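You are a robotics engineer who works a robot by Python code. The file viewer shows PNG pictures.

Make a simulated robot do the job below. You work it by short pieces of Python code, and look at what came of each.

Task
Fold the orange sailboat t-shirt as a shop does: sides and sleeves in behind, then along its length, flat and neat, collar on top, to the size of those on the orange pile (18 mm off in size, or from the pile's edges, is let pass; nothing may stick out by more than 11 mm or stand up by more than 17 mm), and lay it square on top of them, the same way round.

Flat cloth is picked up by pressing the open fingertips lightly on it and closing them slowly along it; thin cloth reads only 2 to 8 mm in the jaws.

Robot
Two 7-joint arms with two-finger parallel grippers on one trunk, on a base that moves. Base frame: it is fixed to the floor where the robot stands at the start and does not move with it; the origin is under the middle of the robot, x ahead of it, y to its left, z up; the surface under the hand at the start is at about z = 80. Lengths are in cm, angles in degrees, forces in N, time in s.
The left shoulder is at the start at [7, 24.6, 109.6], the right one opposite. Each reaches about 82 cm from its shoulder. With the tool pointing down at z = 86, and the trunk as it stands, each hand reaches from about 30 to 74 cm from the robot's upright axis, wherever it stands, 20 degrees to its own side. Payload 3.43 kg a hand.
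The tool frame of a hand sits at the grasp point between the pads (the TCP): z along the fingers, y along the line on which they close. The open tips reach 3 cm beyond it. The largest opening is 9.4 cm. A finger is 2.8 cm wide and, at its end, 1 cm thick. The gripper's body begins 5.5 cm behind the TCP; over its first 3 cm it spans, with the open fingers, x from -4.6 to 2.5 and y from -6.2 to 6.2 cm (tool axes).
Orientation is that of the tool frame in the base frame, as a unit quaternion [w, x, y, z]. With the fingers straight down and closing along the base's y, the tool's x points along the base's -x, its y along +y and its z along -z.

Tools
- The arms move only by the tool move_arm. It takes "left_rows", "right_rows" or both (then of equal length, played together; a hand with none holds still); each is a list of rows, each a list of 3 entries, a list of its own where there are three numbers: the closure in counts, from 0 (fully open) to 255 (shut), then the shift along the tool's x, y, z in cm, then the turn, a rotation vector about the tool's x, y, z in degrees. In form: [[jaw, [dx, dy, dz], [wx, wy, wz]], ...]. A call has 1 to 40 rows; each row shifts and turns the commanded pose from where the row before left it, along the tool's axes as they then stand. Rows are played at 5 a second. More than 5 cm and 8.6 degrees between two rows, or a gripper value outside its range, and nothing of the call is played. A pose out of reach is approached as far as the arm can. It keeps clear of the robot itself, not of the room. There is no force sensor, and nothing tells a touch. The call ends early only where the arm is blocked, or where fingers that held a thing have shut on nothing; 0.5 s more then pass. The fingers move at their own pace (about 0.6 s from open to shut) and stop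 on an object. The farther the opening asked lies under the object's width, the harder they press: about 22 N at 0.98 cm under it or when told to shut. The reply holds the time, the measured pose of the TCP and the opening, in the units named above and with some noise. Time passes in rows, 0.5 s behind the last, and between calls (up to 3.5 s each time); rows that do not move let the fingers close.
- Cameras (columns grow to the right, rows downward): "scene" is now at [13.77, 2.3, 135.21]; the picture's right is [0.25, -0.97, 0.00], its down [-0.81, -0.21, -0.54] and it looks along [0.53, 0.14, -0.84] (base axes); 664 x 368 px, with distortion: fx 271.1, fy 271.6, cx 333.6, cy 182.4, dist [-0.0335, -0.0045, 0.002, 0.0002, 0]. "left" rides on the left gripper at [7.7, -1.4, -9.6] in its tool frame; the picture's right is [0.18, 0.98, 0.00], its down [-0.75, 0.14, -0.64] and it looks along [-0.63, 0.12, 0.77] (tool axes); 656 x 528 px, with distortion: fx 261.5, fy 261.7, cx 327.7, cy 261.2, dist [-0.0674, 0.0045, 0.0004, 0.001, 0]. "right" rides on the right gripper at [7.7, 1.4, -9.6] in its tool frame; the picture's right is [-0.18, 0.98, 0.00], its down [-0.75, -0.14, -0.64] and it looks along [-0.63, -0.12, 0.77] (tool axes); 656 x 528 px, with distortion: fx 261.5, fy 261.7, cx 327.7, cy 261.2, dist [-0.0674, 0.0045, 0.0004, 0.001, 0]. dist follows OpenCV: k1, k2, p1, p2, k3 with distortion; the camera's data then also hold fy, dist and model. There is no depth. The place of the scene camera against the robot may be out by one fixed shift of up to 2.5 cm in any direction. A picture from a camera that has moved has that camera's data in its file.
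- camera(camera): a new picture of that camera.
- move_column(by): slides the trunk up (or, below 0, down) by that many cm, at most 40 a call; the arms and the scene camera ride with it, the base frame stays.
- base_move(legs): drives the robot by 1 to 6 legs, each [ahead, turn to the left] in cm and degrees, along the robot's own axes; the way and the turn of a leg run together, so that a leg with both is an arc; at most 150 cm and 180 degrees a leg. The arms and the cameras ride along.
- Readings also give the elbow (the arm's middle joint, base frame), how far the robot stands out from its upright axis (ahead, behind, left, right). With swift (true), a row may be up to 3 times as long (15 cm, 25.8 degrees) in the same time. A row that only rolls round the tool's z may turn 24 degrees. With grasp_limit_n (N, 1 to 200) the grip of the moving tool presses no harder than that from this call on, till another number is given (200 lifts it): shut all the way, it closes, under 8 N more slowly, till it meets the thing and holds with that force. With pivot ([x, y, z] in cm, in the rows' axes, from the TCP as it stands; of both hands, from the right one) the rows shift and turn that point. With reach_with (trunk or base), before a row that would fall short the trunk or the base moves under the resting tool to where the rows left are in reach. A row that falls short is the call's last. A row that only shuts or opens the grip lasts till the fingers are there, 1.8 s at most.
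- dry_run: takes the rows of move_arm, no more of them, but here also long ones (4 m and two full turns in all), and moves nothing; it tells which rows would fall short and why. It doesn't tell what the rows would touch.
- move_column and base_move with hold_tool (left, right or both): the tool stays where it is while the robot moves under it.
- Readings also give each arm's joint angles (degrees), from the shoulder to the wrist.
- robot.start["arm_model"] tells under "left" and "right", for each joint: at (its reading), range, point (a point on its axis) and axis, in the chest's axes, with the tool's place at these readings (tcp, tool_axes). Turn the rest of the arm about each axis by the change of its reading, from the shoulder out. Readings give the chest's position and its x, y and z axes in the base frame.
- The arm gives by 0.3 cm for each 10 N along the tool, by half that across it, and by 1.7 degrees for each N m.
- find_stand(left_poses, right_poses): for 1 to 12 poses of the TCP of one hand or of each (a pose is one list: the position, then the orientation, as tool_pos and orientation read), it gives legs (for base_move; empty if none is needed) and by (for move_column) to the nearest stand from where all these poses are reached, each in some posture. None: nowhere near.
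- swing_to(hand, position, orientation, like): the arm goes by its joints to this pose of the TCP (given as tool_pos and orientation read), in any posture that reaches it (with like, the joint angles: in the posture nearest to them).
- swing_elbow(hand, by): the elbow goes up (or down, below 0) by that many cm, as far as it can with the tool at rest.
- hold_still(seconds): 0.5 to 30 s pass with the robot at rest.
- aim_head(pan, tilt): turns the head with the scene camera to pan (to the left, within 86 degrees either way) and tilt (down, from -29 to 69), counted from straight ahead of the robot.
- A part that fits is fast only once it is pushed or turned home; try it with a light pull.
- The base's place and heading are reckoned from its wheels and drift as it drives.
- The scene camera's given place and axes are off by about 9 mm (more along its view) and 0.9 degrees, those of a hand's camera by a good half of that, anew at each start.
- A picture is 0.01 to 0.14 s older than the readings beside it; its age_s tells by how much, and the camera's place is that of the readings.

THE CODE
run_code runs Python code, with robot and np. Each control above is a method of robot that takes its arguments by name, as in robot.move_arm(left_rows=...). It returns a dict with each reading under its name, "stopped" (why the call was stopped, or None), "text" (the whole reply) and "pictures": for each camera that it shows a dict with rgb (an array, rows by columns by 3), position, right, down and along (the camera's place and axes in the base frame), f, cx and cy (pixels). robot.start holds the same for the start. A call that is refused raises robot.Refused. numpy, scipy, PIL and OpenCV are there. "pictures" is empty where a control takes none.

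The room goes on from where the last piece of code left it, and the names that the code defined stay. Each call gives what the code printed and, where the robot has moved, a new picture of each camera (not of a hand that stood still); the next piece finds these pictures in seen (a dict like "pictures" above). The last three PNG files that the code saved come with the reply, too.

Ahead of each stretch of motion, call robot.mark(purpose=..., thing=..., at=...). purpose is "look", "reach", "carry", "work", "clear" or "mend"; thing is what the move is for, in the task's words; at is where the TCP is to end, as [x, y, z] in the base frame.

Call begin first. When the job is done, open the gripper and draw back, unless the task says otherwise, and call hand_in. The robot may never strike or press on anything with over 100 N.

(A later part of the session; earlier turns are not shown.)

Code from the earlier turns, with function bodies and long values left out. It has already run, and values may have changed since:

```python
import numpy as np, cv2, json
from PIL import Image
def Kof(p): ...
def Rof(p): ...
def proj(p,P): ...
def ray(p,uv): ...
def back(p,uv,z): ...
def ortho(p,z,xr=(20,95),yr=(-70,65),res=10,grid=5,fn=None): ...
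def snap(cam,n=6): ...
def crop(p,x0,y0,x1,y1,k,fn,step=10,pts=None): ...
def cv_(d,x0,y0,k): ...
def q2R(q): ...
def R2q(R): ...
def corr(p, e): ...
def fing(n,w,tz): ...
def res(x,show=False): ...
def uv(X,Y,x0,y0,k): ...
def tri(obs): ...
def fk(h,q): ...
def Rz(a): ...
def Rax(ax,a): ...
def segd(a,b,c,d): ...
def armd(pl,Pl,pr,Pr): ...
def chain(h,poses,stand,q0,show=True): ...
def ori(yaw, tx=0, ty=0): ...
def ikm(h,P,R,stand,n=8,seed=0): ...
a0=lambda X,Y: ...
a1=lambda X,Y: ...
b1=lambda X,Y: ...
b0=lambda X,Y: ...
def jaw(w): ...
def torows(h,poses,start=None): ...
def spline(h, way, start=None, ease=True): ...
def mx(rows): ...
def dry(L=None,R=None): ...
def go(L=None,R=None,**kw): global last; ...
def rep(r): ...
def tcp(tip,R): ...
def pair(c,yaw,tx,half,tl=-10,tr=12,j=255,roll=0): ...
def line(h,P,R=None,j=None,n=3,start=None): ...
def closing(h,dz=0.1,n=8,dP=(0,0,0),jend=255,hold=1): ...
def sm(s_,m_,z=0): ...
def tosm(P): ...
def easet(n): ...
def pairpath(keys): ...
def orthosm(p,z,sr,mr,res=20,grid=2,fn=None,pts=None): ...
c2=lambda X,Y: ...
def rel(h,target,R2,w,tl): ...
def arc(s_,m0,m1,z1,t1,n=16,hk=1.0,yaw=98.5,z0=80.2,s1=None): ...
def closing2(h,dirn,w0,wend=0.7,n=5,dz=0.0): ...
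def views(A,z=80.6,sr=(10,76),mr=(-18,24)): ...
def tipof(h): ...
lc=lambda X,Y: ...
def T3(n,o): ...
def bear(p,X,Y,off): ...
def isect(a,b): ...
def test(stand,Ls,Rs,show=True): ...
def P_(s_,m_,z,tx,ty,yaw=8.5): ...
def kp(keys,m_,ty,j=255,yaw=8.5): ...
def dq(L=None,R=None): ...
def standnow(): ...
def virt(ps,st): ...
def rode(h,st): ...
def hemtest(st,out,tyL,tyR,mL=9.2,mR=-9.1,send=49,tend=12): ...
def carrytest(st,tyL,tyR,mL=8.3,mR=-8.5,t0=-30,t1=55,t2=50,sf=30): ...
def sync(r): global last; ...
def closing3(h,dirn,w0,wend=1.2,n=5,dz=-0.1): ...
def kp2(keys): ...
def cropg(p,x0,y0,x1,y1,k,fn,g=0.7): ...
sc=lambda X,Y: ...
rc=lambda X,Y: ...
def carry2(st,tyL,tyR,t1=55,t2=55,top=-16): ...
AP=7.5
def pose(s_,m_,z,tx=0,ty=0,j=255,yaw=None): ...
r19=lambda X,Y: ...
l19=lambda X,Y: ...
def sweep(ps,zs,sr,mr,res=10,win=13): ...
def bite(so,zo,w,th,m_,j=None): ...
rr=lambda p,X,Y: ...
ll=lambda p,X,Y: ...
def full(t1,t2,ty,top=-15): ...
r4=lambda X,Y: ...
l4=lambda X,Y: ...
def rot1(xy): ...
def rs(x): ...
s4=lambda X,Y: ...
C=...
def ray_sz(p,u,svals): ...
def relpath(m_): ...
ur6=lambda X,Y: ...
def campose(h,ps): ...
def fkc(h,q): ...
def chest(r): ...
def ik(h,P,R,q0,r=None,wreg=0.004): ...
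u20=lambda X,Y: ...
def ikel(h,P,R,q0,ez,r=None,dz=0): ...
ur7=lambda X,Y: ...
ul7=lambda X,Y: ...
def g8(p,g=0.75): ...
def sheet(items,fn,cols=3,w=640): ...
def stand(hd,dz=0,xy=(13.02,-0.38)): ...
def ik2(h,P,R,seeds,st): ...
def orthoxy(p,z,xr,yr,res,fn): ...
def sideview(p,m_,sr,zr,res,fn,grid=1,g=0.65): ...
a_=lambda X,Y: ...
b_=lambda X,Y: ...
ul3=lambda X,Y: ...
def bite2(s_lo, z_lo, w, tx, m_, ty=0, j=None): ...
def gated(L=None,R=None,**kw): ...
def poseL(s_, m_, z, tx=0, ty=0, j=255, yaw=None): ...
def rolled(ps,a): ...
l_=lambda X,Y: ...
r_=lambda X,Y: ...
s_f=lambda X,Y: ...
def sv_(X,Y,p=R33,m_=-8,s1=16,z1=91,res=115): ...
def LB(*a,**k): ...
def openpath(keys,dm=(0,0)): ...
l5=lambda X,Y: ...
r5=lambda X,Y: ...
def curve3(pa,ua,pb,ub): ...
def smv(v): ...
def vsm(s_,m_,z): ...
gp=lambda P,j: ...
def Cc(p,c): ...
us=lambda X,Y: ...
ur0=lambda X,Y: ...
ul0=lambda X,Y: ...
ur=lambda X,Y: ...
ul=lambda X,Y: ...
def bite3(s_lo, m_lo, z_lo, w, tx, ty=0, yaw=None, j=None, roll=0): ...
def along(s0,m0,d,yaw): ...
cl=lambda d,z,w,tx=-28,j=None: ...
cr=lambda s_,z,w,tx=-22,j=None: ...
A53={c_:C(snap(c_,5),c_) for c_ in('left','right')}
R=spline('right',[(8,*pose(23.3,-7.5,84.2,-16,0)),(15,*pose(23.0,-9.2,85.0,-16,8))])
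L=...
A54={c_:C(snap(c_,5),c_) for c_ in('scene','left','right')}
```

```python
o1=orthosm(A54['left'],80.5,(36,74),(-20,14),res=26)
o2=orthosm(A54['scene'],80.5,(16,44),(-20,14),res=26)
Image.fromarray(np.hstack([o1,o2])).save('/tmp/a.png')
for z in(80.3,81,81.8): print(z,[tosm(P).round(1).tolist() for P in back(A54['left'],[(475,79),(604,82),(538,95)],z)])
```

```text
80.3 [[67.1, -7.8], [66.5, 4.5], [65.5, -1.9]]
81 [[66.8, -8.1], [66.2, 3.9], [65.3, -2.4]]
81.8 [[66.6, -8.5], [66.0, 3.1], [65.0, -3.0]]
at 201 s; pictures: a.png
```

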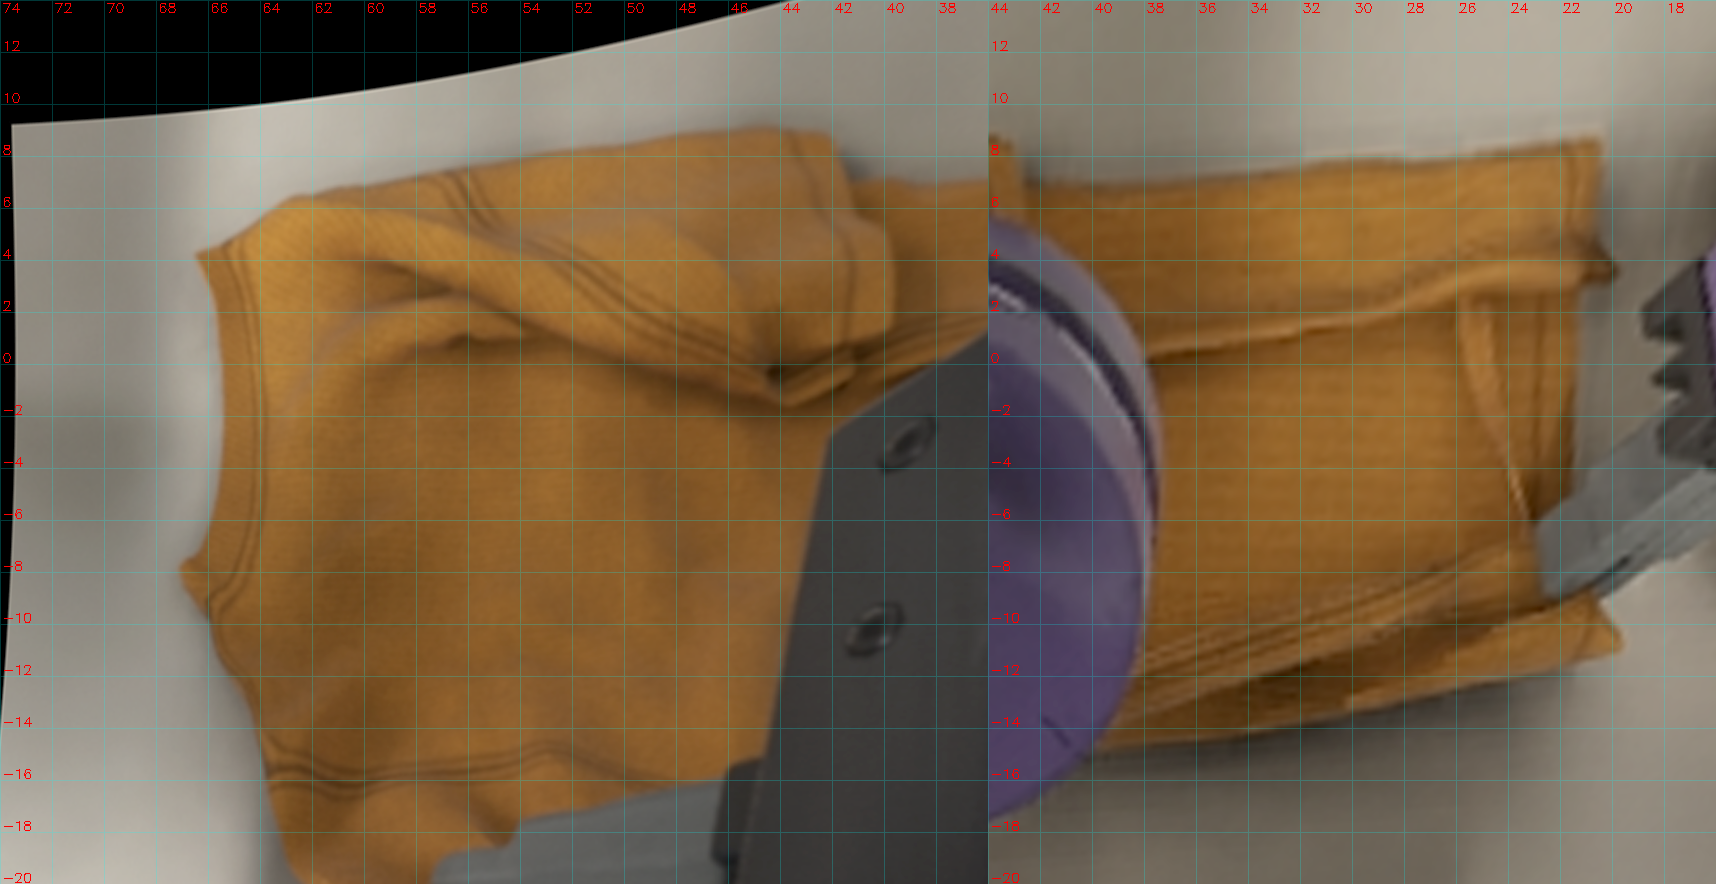

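```python
L=spline('left',[(5,*poseL(55.5,-12,95,-10,-20,255,AP+70)),(9,*poseL(54.7,-3.5,92.4,-18,-12,255,AP+64)),(13,*poseL(54.2,1.9,87,-27,-4,255,AP+58)),(16,*poseL(54,3.6,83.6,-32,0,255,AP+56))])
R=spline('right',[(5,*pose(23.0,-8.6,85.0,-16,6)),(11,*pose(22.9,-6.4,83.2,-19,0)),(16,*pose(22.8,-5.5,81.3,-21,0))])
robot.mark(purpose="mend",thing="near sleeve and side of the t-shirt",at=[float(v) for v in L[-1][0]])
r=gated(L,R)
A55={c_:C(snap(c_,5),c_) for c_ in('scene','left','right')}
sheet([(55,'left'),(55,'right')],'/tmp/b.png',cols=2,w=950)
orthosm(A55['scene'],80.7,(14,72),(-18,14),res=30,fn='/tmp/a.png');
```

```text
every row is in reach {'left': (np.float64(2.76), np.float64(3.34)), 'right': (np.float64(0.61), np.float64(1.25))}
t 205.0 stopped None chest [13.01, -0.39, 109.58]
left [61.03  8.94 86.13] off [-0.05  0.02 -0.01] [ 0.  -0.1  0. ] w 0.39 q [110.3, 12.3, 46.3, 76.7, -9.8, -108.7, -33.9] elbow [49.39, 26.1, 117.6]
right [ 54.79 -23.6   84.1 ] off [-0.06 -0.04 -0.  ] [-0.1 -0.1  0.1] w 0.34 q [78.6, 67.5, 89.7, 116.0, -57.6, -82.7, 57.4] elbow [30.3, -51.8, 106.8]
at 205 s; pictures: scene, right, left, b.png, a.png
```

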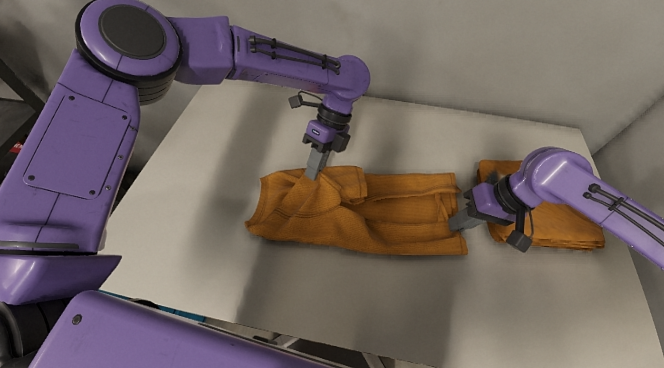

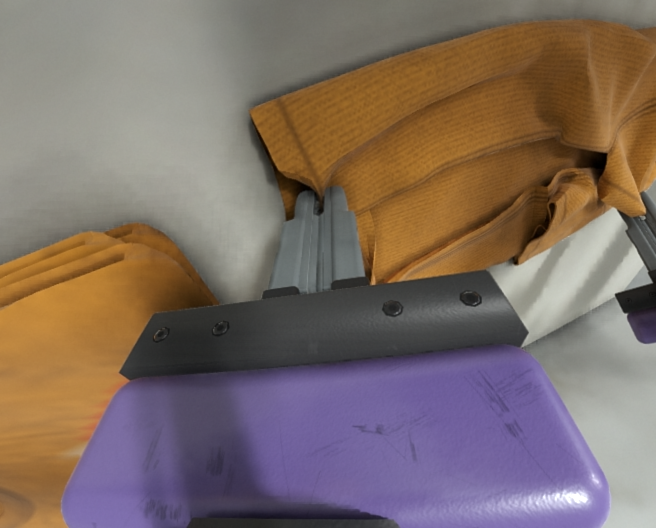

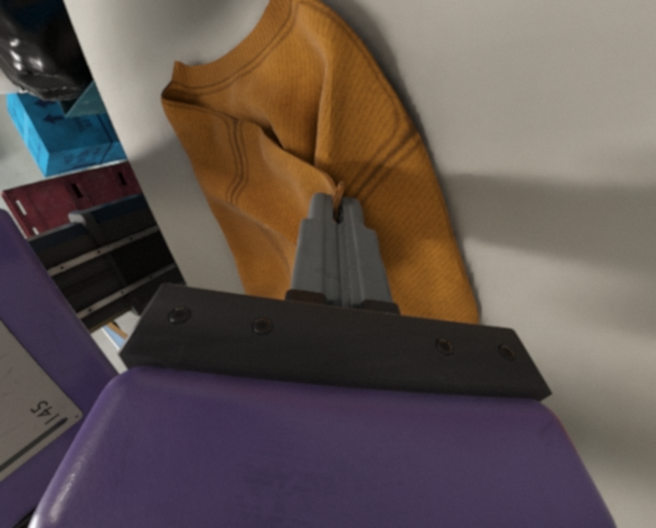

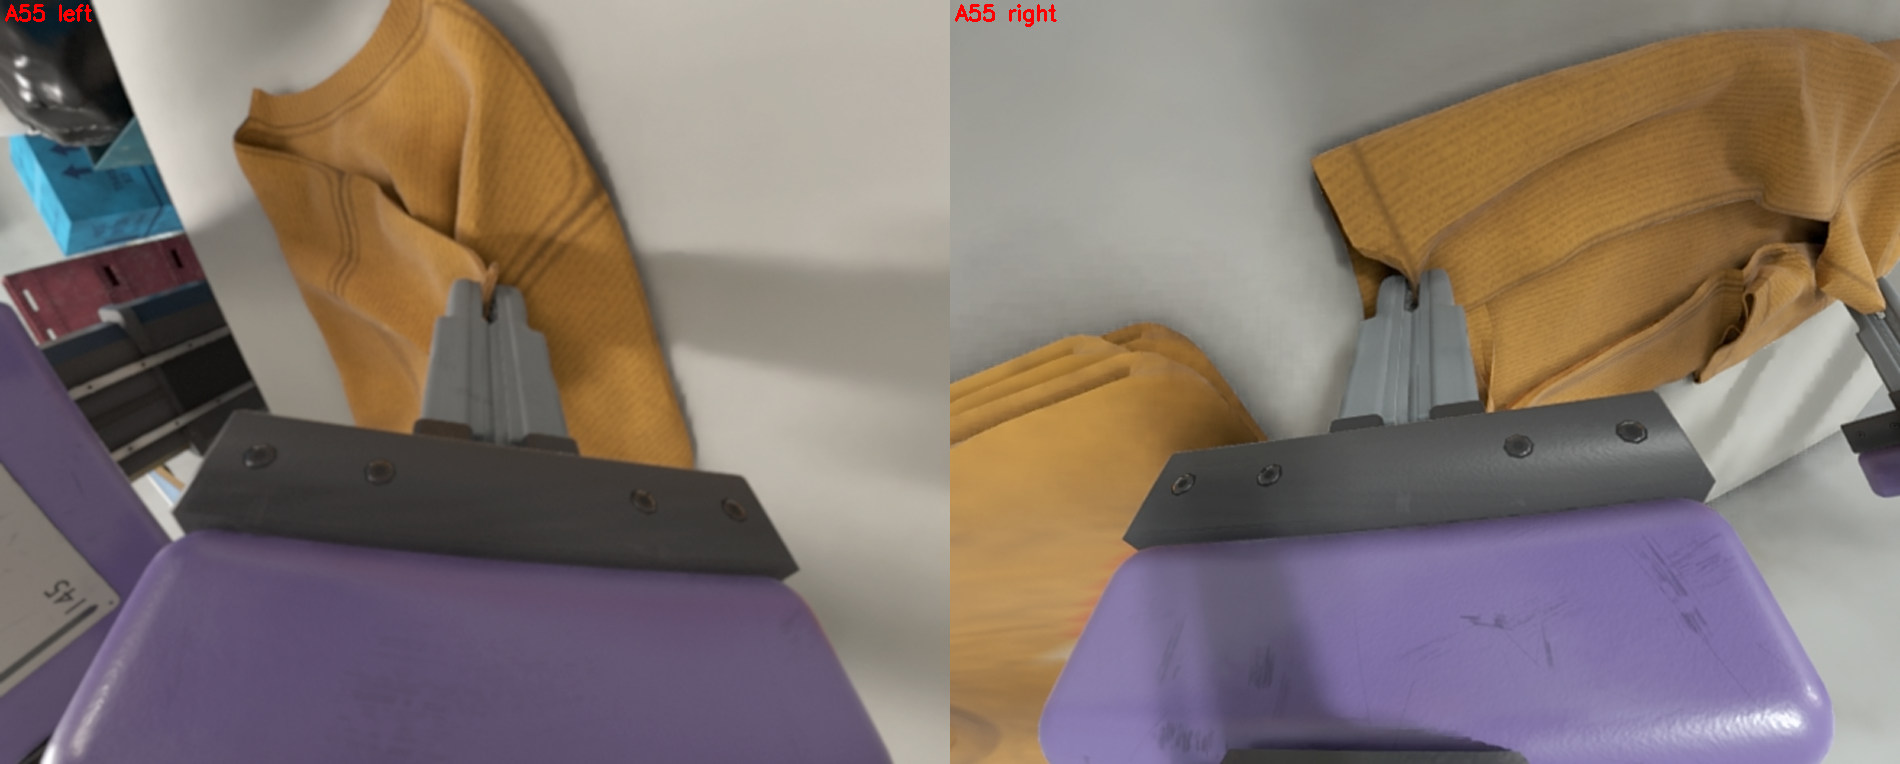

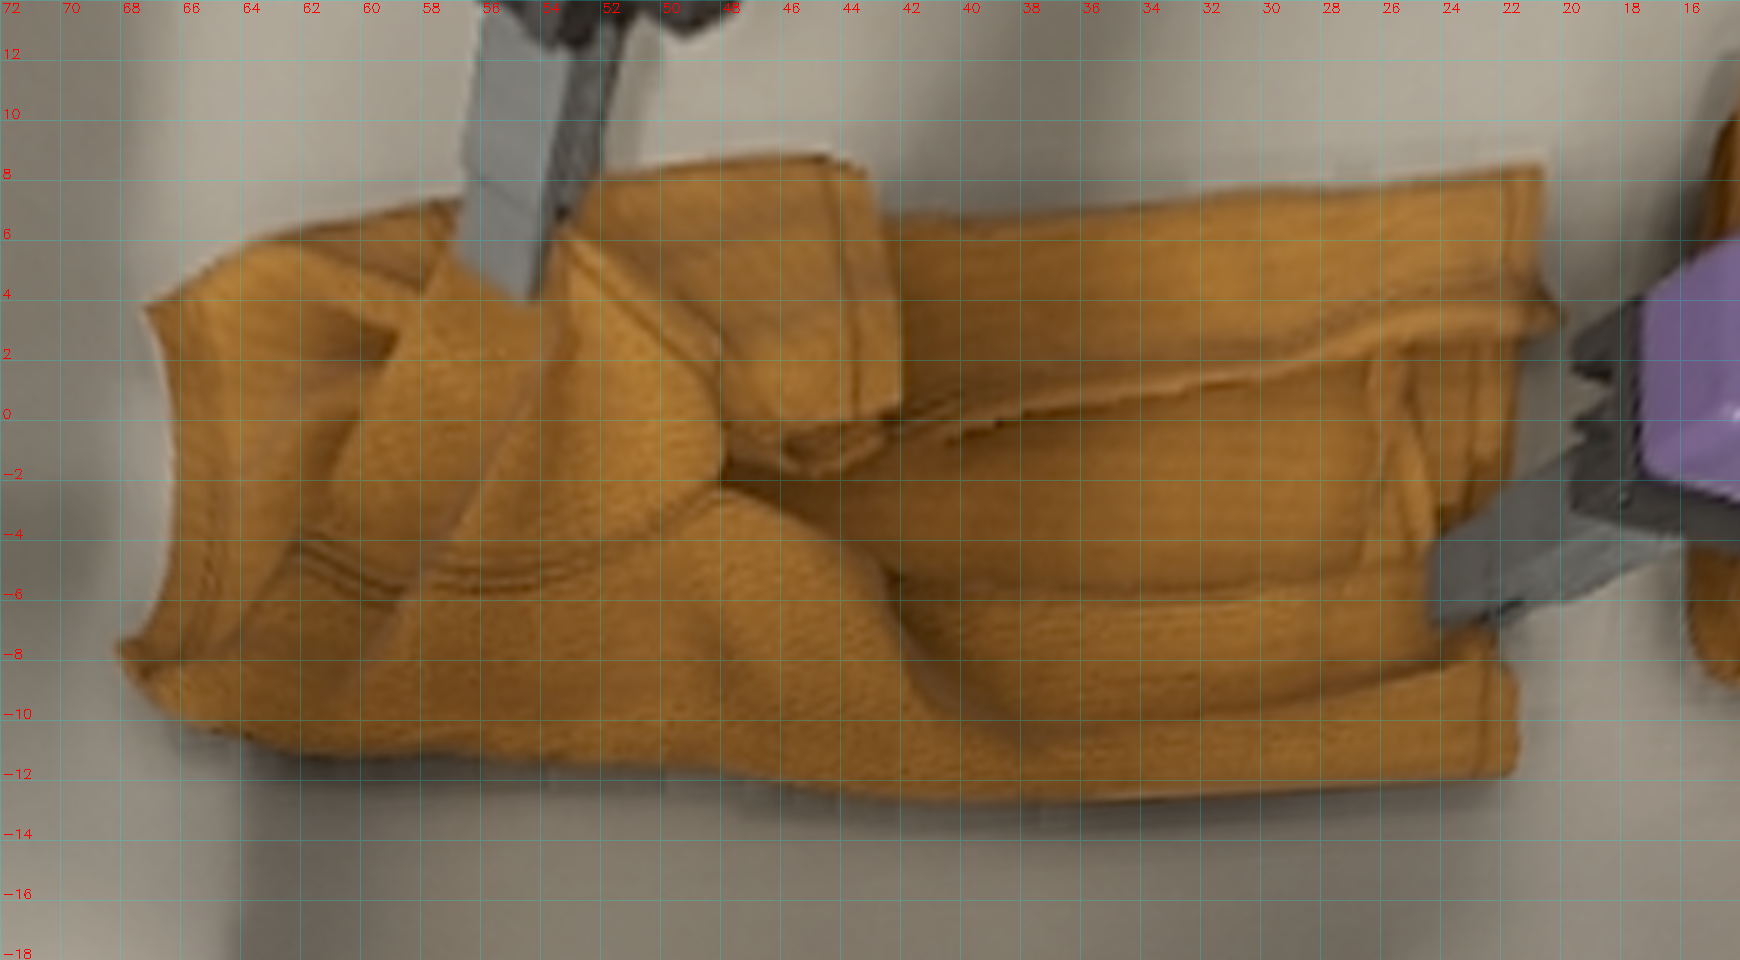

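```python
L=spline('left',[(5,*poseL(55.2,4.2,83.2,-33,0,255,AP+54))])
R=spline('right',[(5,*pose(20.9,-4.9,81.2,-21,0))])
r=gated(L,R)
A56={c_:C(snap(c_,5),c_) for c_ in('scene','left','right')}
sheet([(56,'left'),(56,'right')],'/tmp/b.png',cols=2,w=950)
orthosm(A56['scene'],80.7,(14,72),(-18,14),res=30,fn='/tmp/a.png');
```

```text
every row is in reach {'left': (np.float64(0.4), np.float64(0.67)), 'right': (np.float64(0.6), np.float64(0.0))}
t 206.6 stopped None chest [13.0, -0.38, 109.58]
left [61.52 10.12 85.7 ] off [-0.01  0.   -0.02] [-0.2  0.   0. ] w 0.39 q [109.4, 12.5, 45.6, 75.4, -10.0, -110.5, -36.2] elbow [49.5, 26.2, 117.2]
right [ 55.68 -25.38  84.  ] off [-0.01 -0.01 -0.  ] [-0.1 -0.1  0.1] w 0.34 q [78.9, 68.3, 89.5, 113.2, -55.9, -83.5, 54.0] elbow [30.0, -52.0, 107.0]
at 207 s; pictures: scene, right, left, b.png, a.png
```

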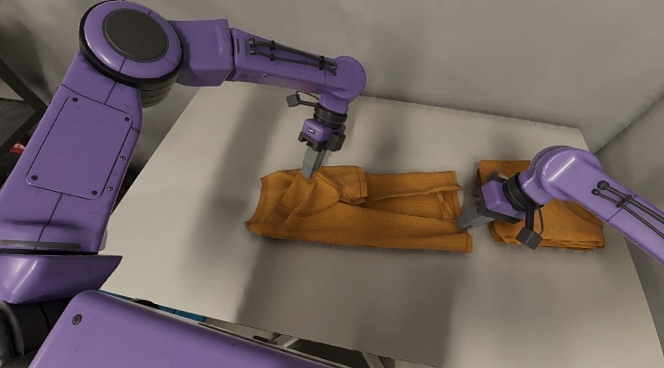

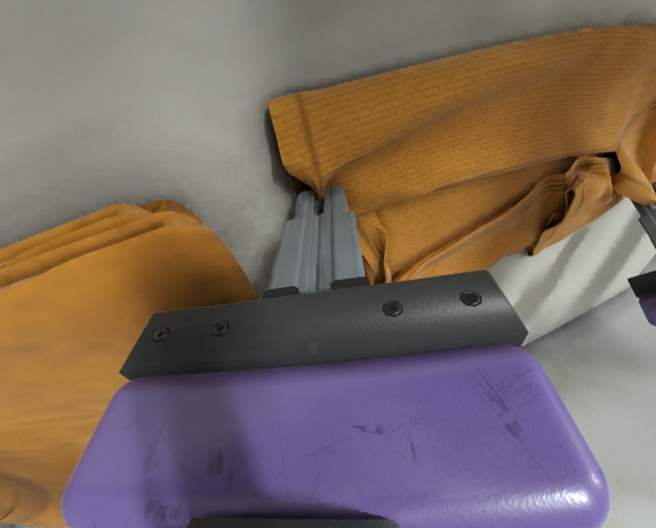

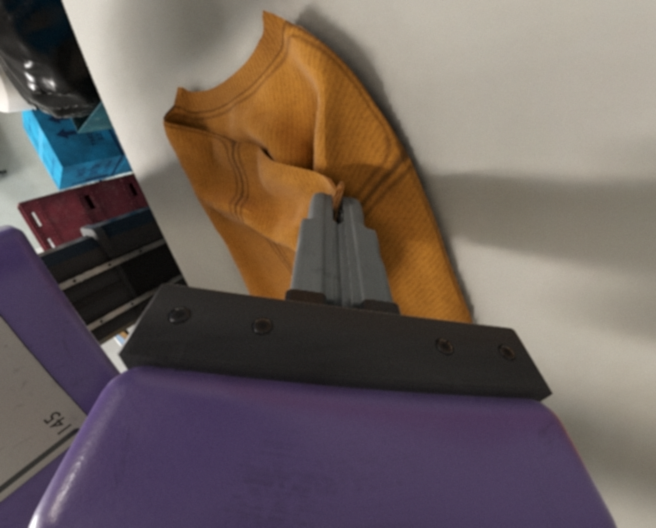

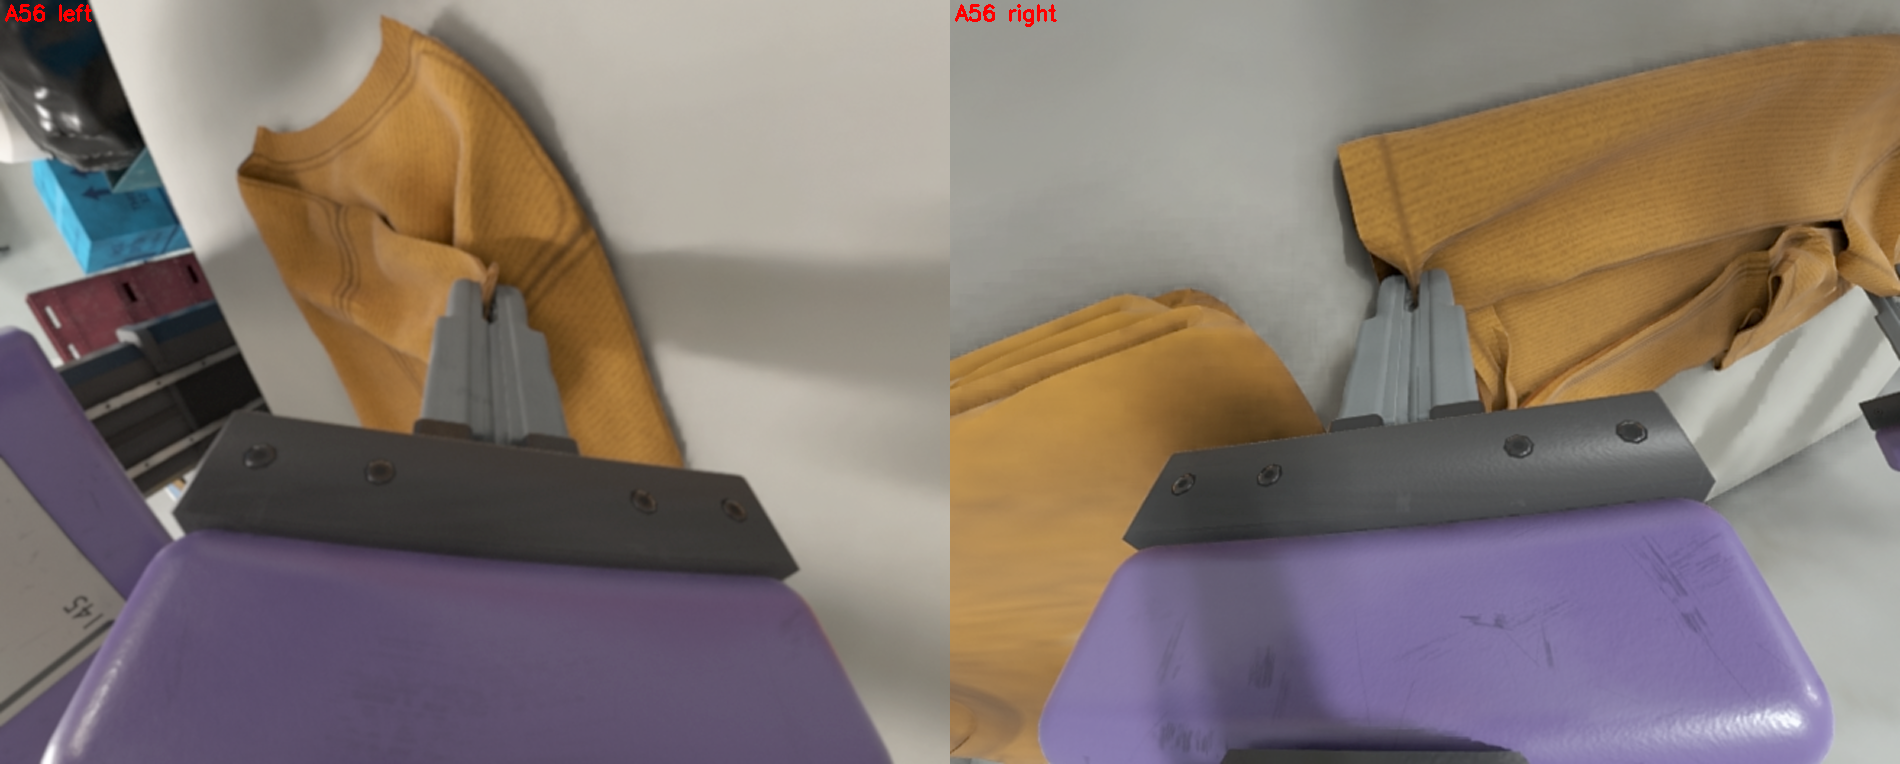

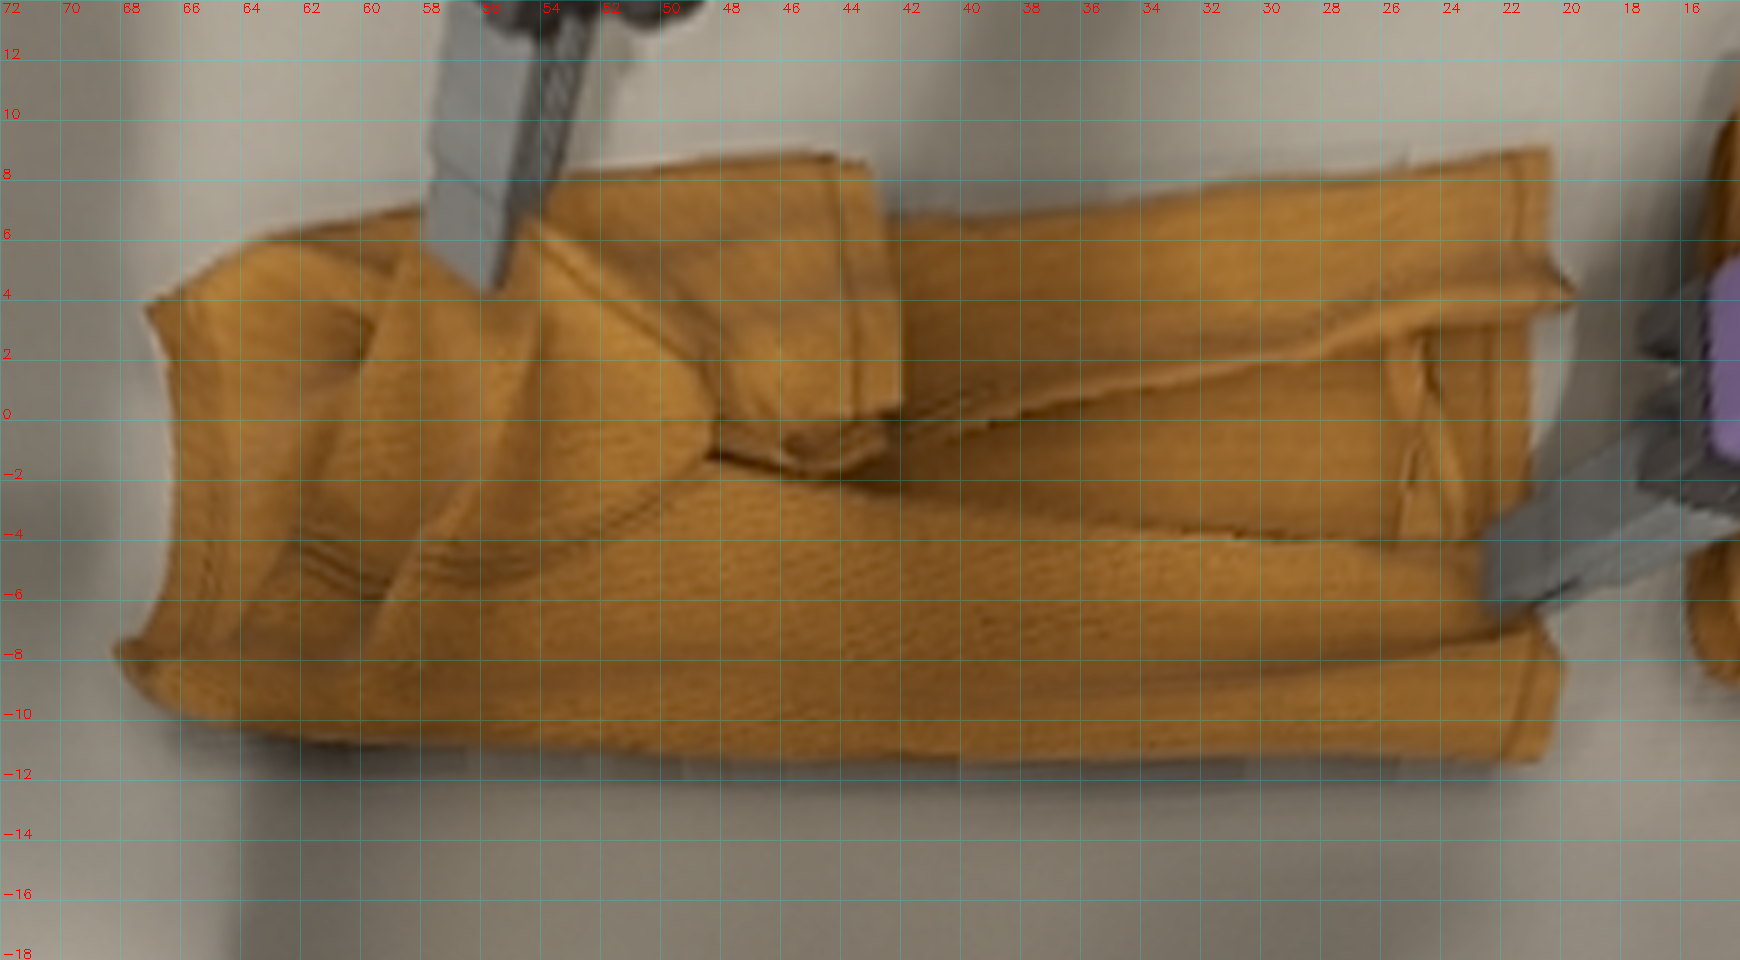

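```python
for z in(80.3,82,85): print('pile edge',z,[tosm(P).round(1).tolist() for P in back(A56['right'],[(190,215),(225,255),(252,295)],z)])
def upper(s_u,m_u,z_u,w,tx,ty=0,yaw=None,roll=0,side=1):
    # pose from the front edge of the pad on the +s side (side=1) or the other one
    yaw=AP if yaw is None else yaw; R=ori(yaw,tx,ty); y=R[:,1]
    T=sm(s_u,m_u,z_u)-side*y*w/2
    return (T-3*R[:,2],R@Rax([0,0,1],roll),jaw(w))
print(smv(ori(AP,0,0)[:,1]),smv(ori(AP+54,-33,0)[:,1]),smv(ori(AP+54,-33,0)[:,2]))
YL=AP+54
a=lambda d:along(55.3,4.1,d,YL)
L=[upper(*a(0),83.4,1.3,-29,0,YL,180),upper(*a(-0.2),83.5,2.0,-23,0,YL,180),upper(*a(-1.2),83.4,2.1,-17,0,YL,180),upper(*a(-2.4),83.3,2.1,-12,0,YL,180),upper(*a(-3.4),83.6,2.2,-10,0,YL,180),upper(*a(-4),85.2,2.4,-10,0,YL-4,180)]
R=[upper(21.05,-4.9,81.3,1.2,-15),upper(21.0,-4.9,81.3,1.7,-8),upper(20.5,-4.9,81.2,1.7,-2),upper(19.9,-4.9,81.2,1.7,3),upper(19.5,-4.9,81.6,1.7,4),upper(19.5,-4.9,83.4,1.8,3)]
Lp=poseL(41.2,6.3,85.2,-25,0,jaw(3.0),AP+7); Rp=pose(23.5,-1.2,85.5,0,-8,jaw(3.0))
L+=spline('left',[(3,*poseL(49,8,88,-14,0,jaw(2.8),AP+34)),(9,*Lp)],start=L[-1]); R+=spline('right',[(3,*pose(20,-4,86.3,2,-3,jaw(2.6))),(9,*Rp)],start=R[-1])
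robot.mark(purpose="mend",thing="far sleeve and hem of the t-shirt",at=[float(v) for v in Lp[0]])
r=gated(L,R)
A57={c_:C(snap(c_,5),c_) for c_ in('scene','left','right')}
cropg(A57['left'],100,0,520,320,4,'/tmp/b.png',0.6)
cropg(A57['right'],200,20,560,320,4,'/tmp/c.png',0.6)
orthosm(A57['scene'],80.7,(14,72),(-18,14),res=30,fn='/tmp/a.png');
```

```text
pile edge 80.3 [[14.2, -6.9], [14.7, -3.9], [14.9, -0.3]]
pile edge 82 [[14.6, -7.6], [15.1, -5.0], [15.3, -1.8]]
pile edge 85 [[15.4, -8.7], [15.7, -6.8], [15.9, -4.4]]
[ 1. -0.  0.] [ 0.49 -0.68  0.54] [ 0.32 -0.44 -0.84]
every row is in reach {'left': (np.float64(2.04), np.float64(6.73)), 'right': (np.float64(1.79), np.float64(7.0))}
t 210.4 stopped None chest [13.02, -0.41, 109.63]
left [64.28 -3.96 87.94] off [-0.05 -0.02  0.02] [-0.   0.2 -0.2] w 3.08 q [104.2, -8.6, 58.2, 59.0, -25.9, -116.1, -64.6] elbow [48.8, 15.2, 115.1]
right [ 58.46 -21.37  88.43] off [-0.01 -0.08 -0.04] [-0.2 -0.2 -0.2] w 2.94 q [88.3, 55.2, 87.9, 117.5, -68.6, -99.2, 82.4] elbow [35.9, -48.6, 109.0]
at 210 s; pictures: scene, right, left, b.png, c.png, a.png
```

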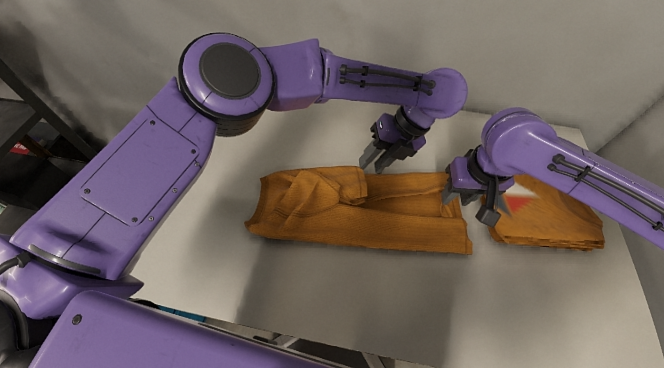

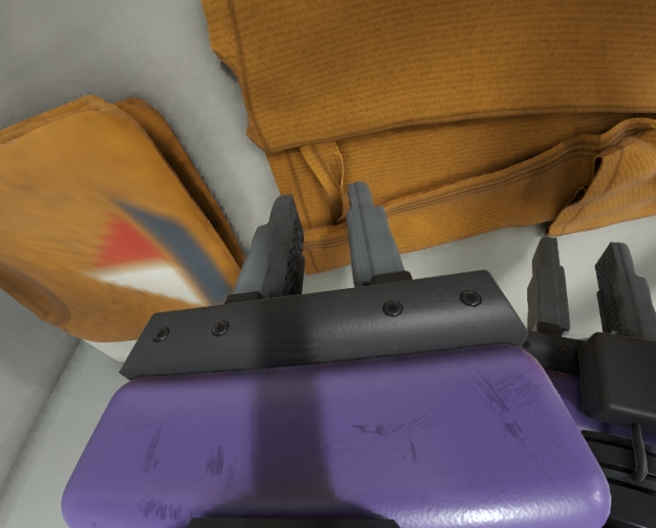

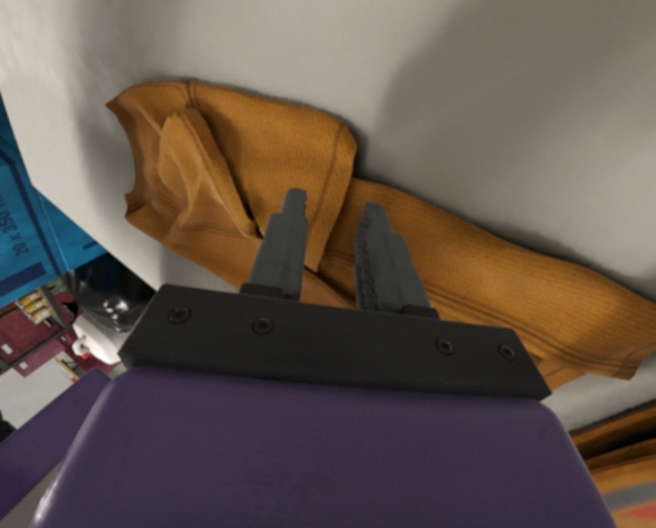

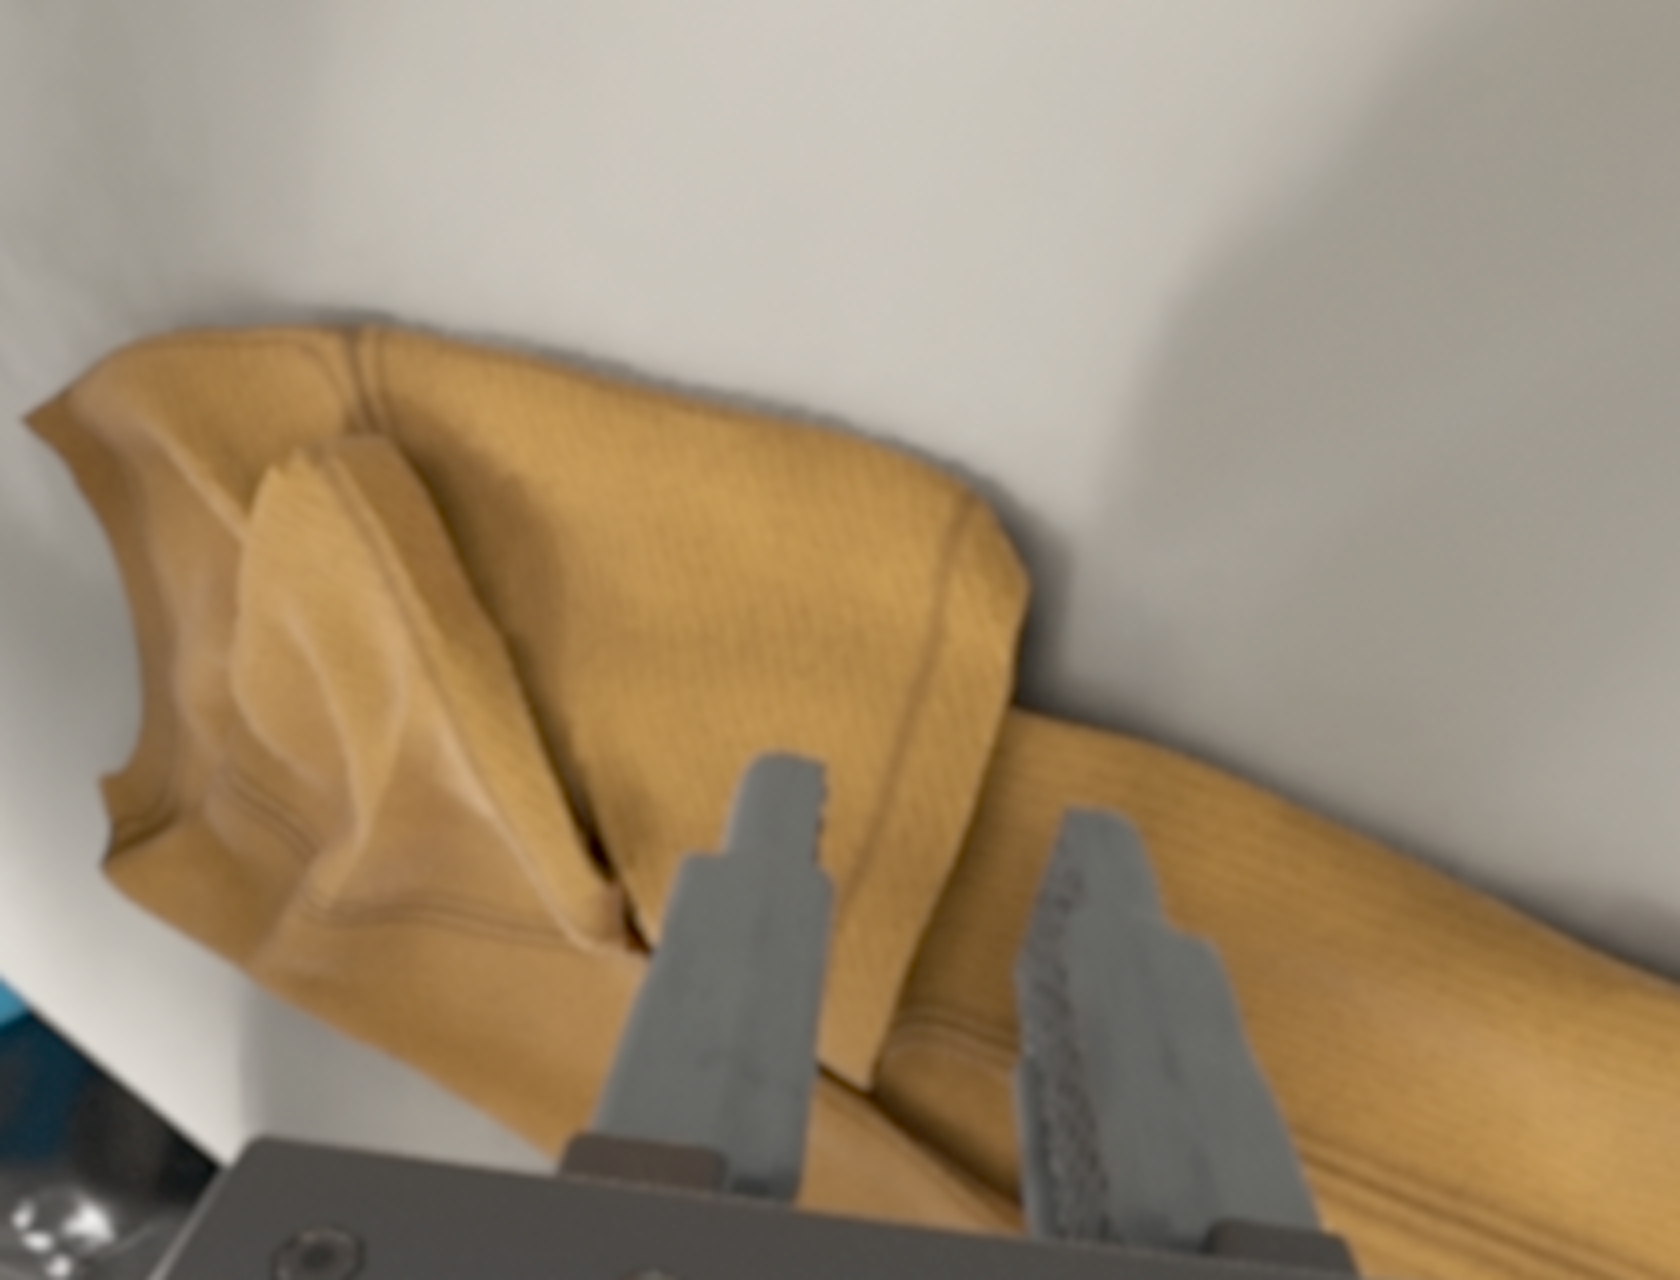

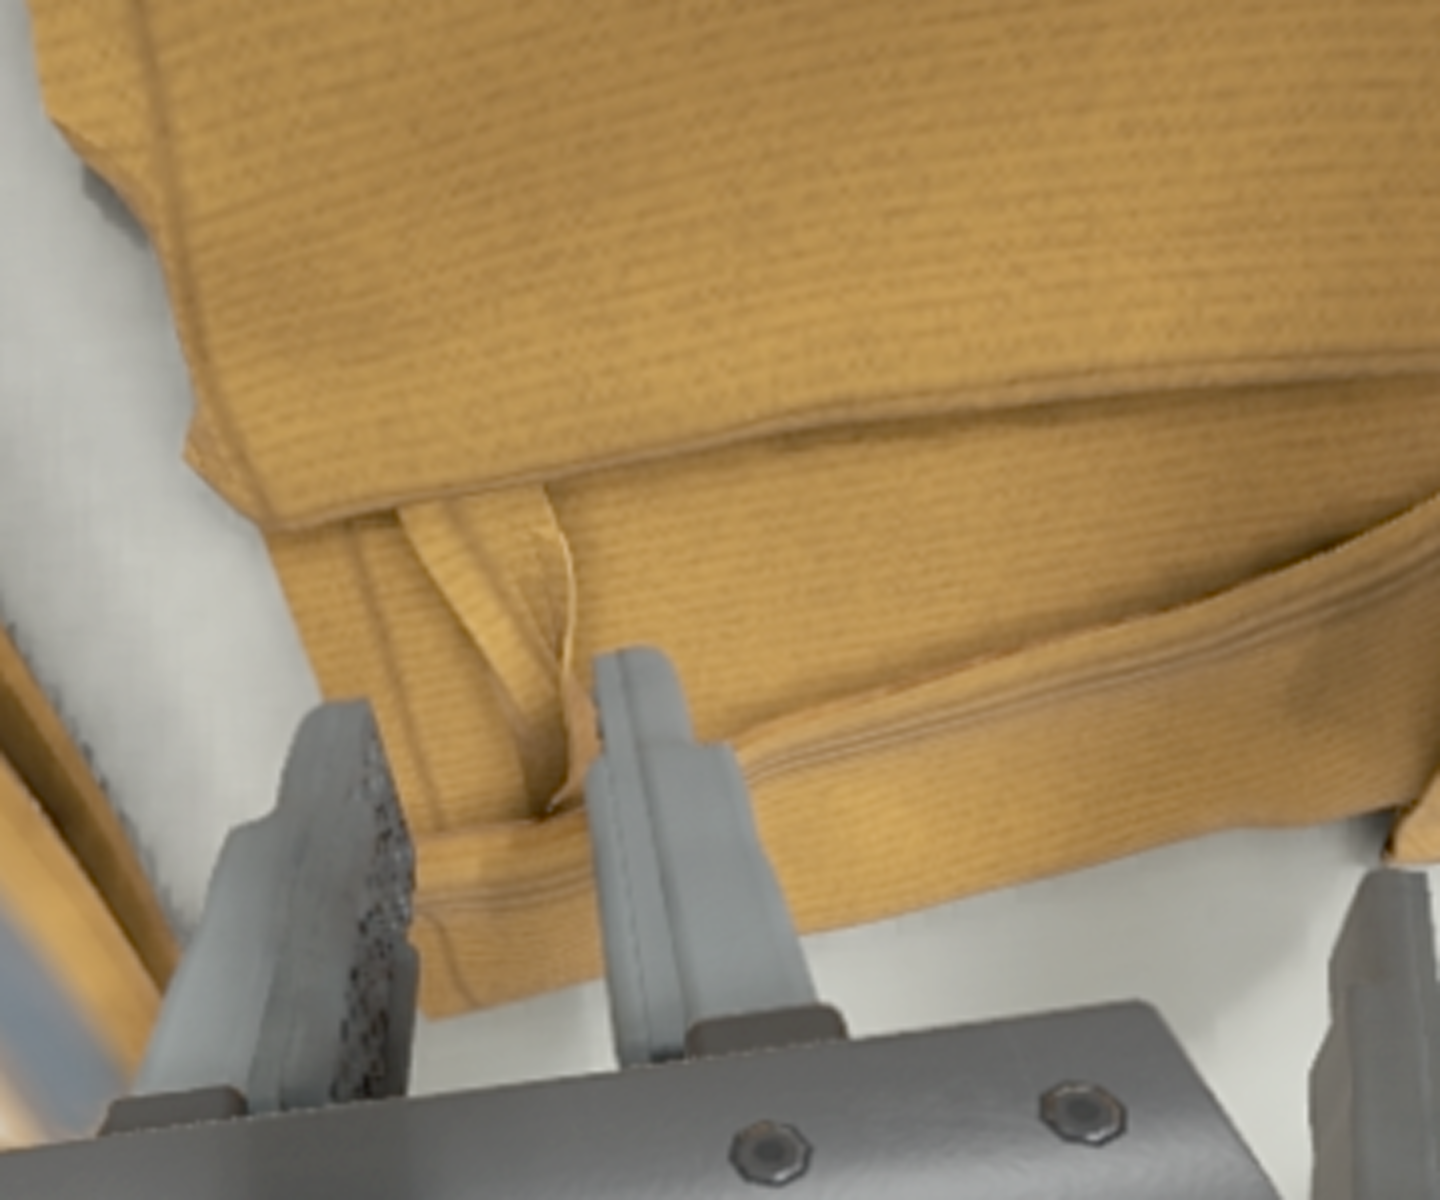

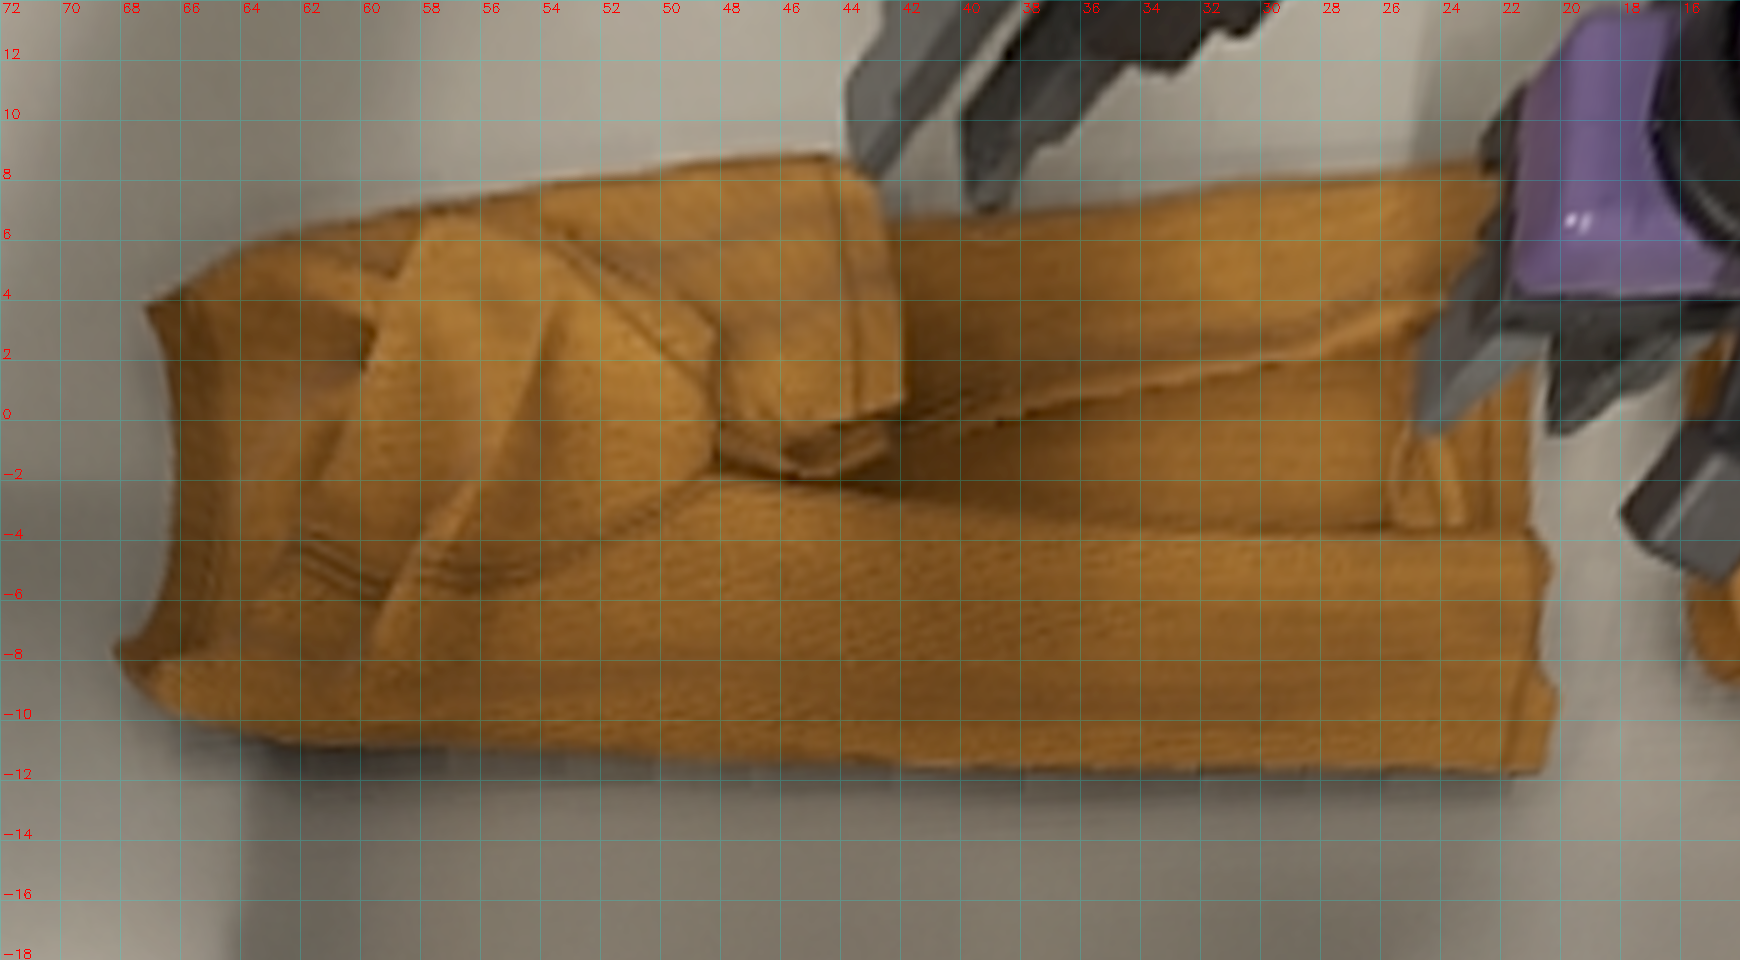

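```python
cropg(A56['right'],340,180,440,300,8,'/tmp/a.png',0.6)
cropg(A57['right'],280,130,380,250,8,'/tmp/b.png',0.6)
pr,pl=A57['right'],A57['left']
ur=lambda X,Y:uv(X,Y,200,20,4); ul=lambda X,Y:uv(X,Y,100,0,4)
for z in(80.3,81,81.7,82.4): print('band',z,[tosm(P).round(1).tolist() for P in back(pr,[ur(545,485),ur(572,560),ur(570,650),ur(560,800),ur(400,512),ur(520,740)],z)])
T3('far cuff top',[(pl,ul(1028,580)),(pr,(548,235))])
T3('far cuff bottom',[(pl,ul(868,1090)),(pr,(598,155))])
for z in(81,81.5,82,82.5): print('cuff',z,[tosm(P).round(1).tolist() for P in back(pl,[ul(1028,580),ul(1012,700),ul(975,810),ul(915,950),ul(868,1090),ul(1015,707)],z)])
cropg(pr,520,100,656,260,7,'/tmp/c.png',0.6)
```

```text
band 80.3 [[24.6, -2.7], [24.8, -1.4], [24.5, 0.4], [23.8, 3.9], [22.1, -2.8], [23.2, 2.2]]
band 81 [[24.6, -3.1], [24.8, -1.7], [24.5, -0.1], [23.8, 3.3], [22.2, -3.1], [23.3, 1.7]]
band 81.7 [[24.6, -3.4], [24.8, -2.1], [24.5, -0.5], [23.9, 2.7], [22.4, -3.4], [23.4, 1.2]]
band 82.4 [[24.6, -3.7], [24.8, -2.5], [24.6, -0.9], [23.9, 2.1], [22.5, -3.7], [23.4, 0.7]]
far cuff top [42.33  8.88] z 80.96 err 0.1
far cuff bottom [41.07 -0.25] z 82.85 err 4.7
cuff 81 [[42.3, 8.9], [41.9, 7.1], [41.8, 5.0], [41.8, 1.7], [41.7, -2.3], [41.8, 7.0]]
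cuff 81.5 [[42.2, 9.0], [41.8, 7.3], [41.7, 5.2], [41.7, 2.0], [41.6, -1.8], [41.7, 7.2]]
cuff 82 [[42.1, 9.2], [41.6, 7.5], [41.5, 5.5], [41.6, 2.4], [41.5, -1.3], [41.6, 7.4]]
cuff 82.5 [[41.9, 9.3], [41.5, 7.7], [41.4, 5.8], [41.5, 2.8], [41.3, -0.8], [41.4, 7.6]]
at 210 s; pictures: a.png, b.png, c.png
```

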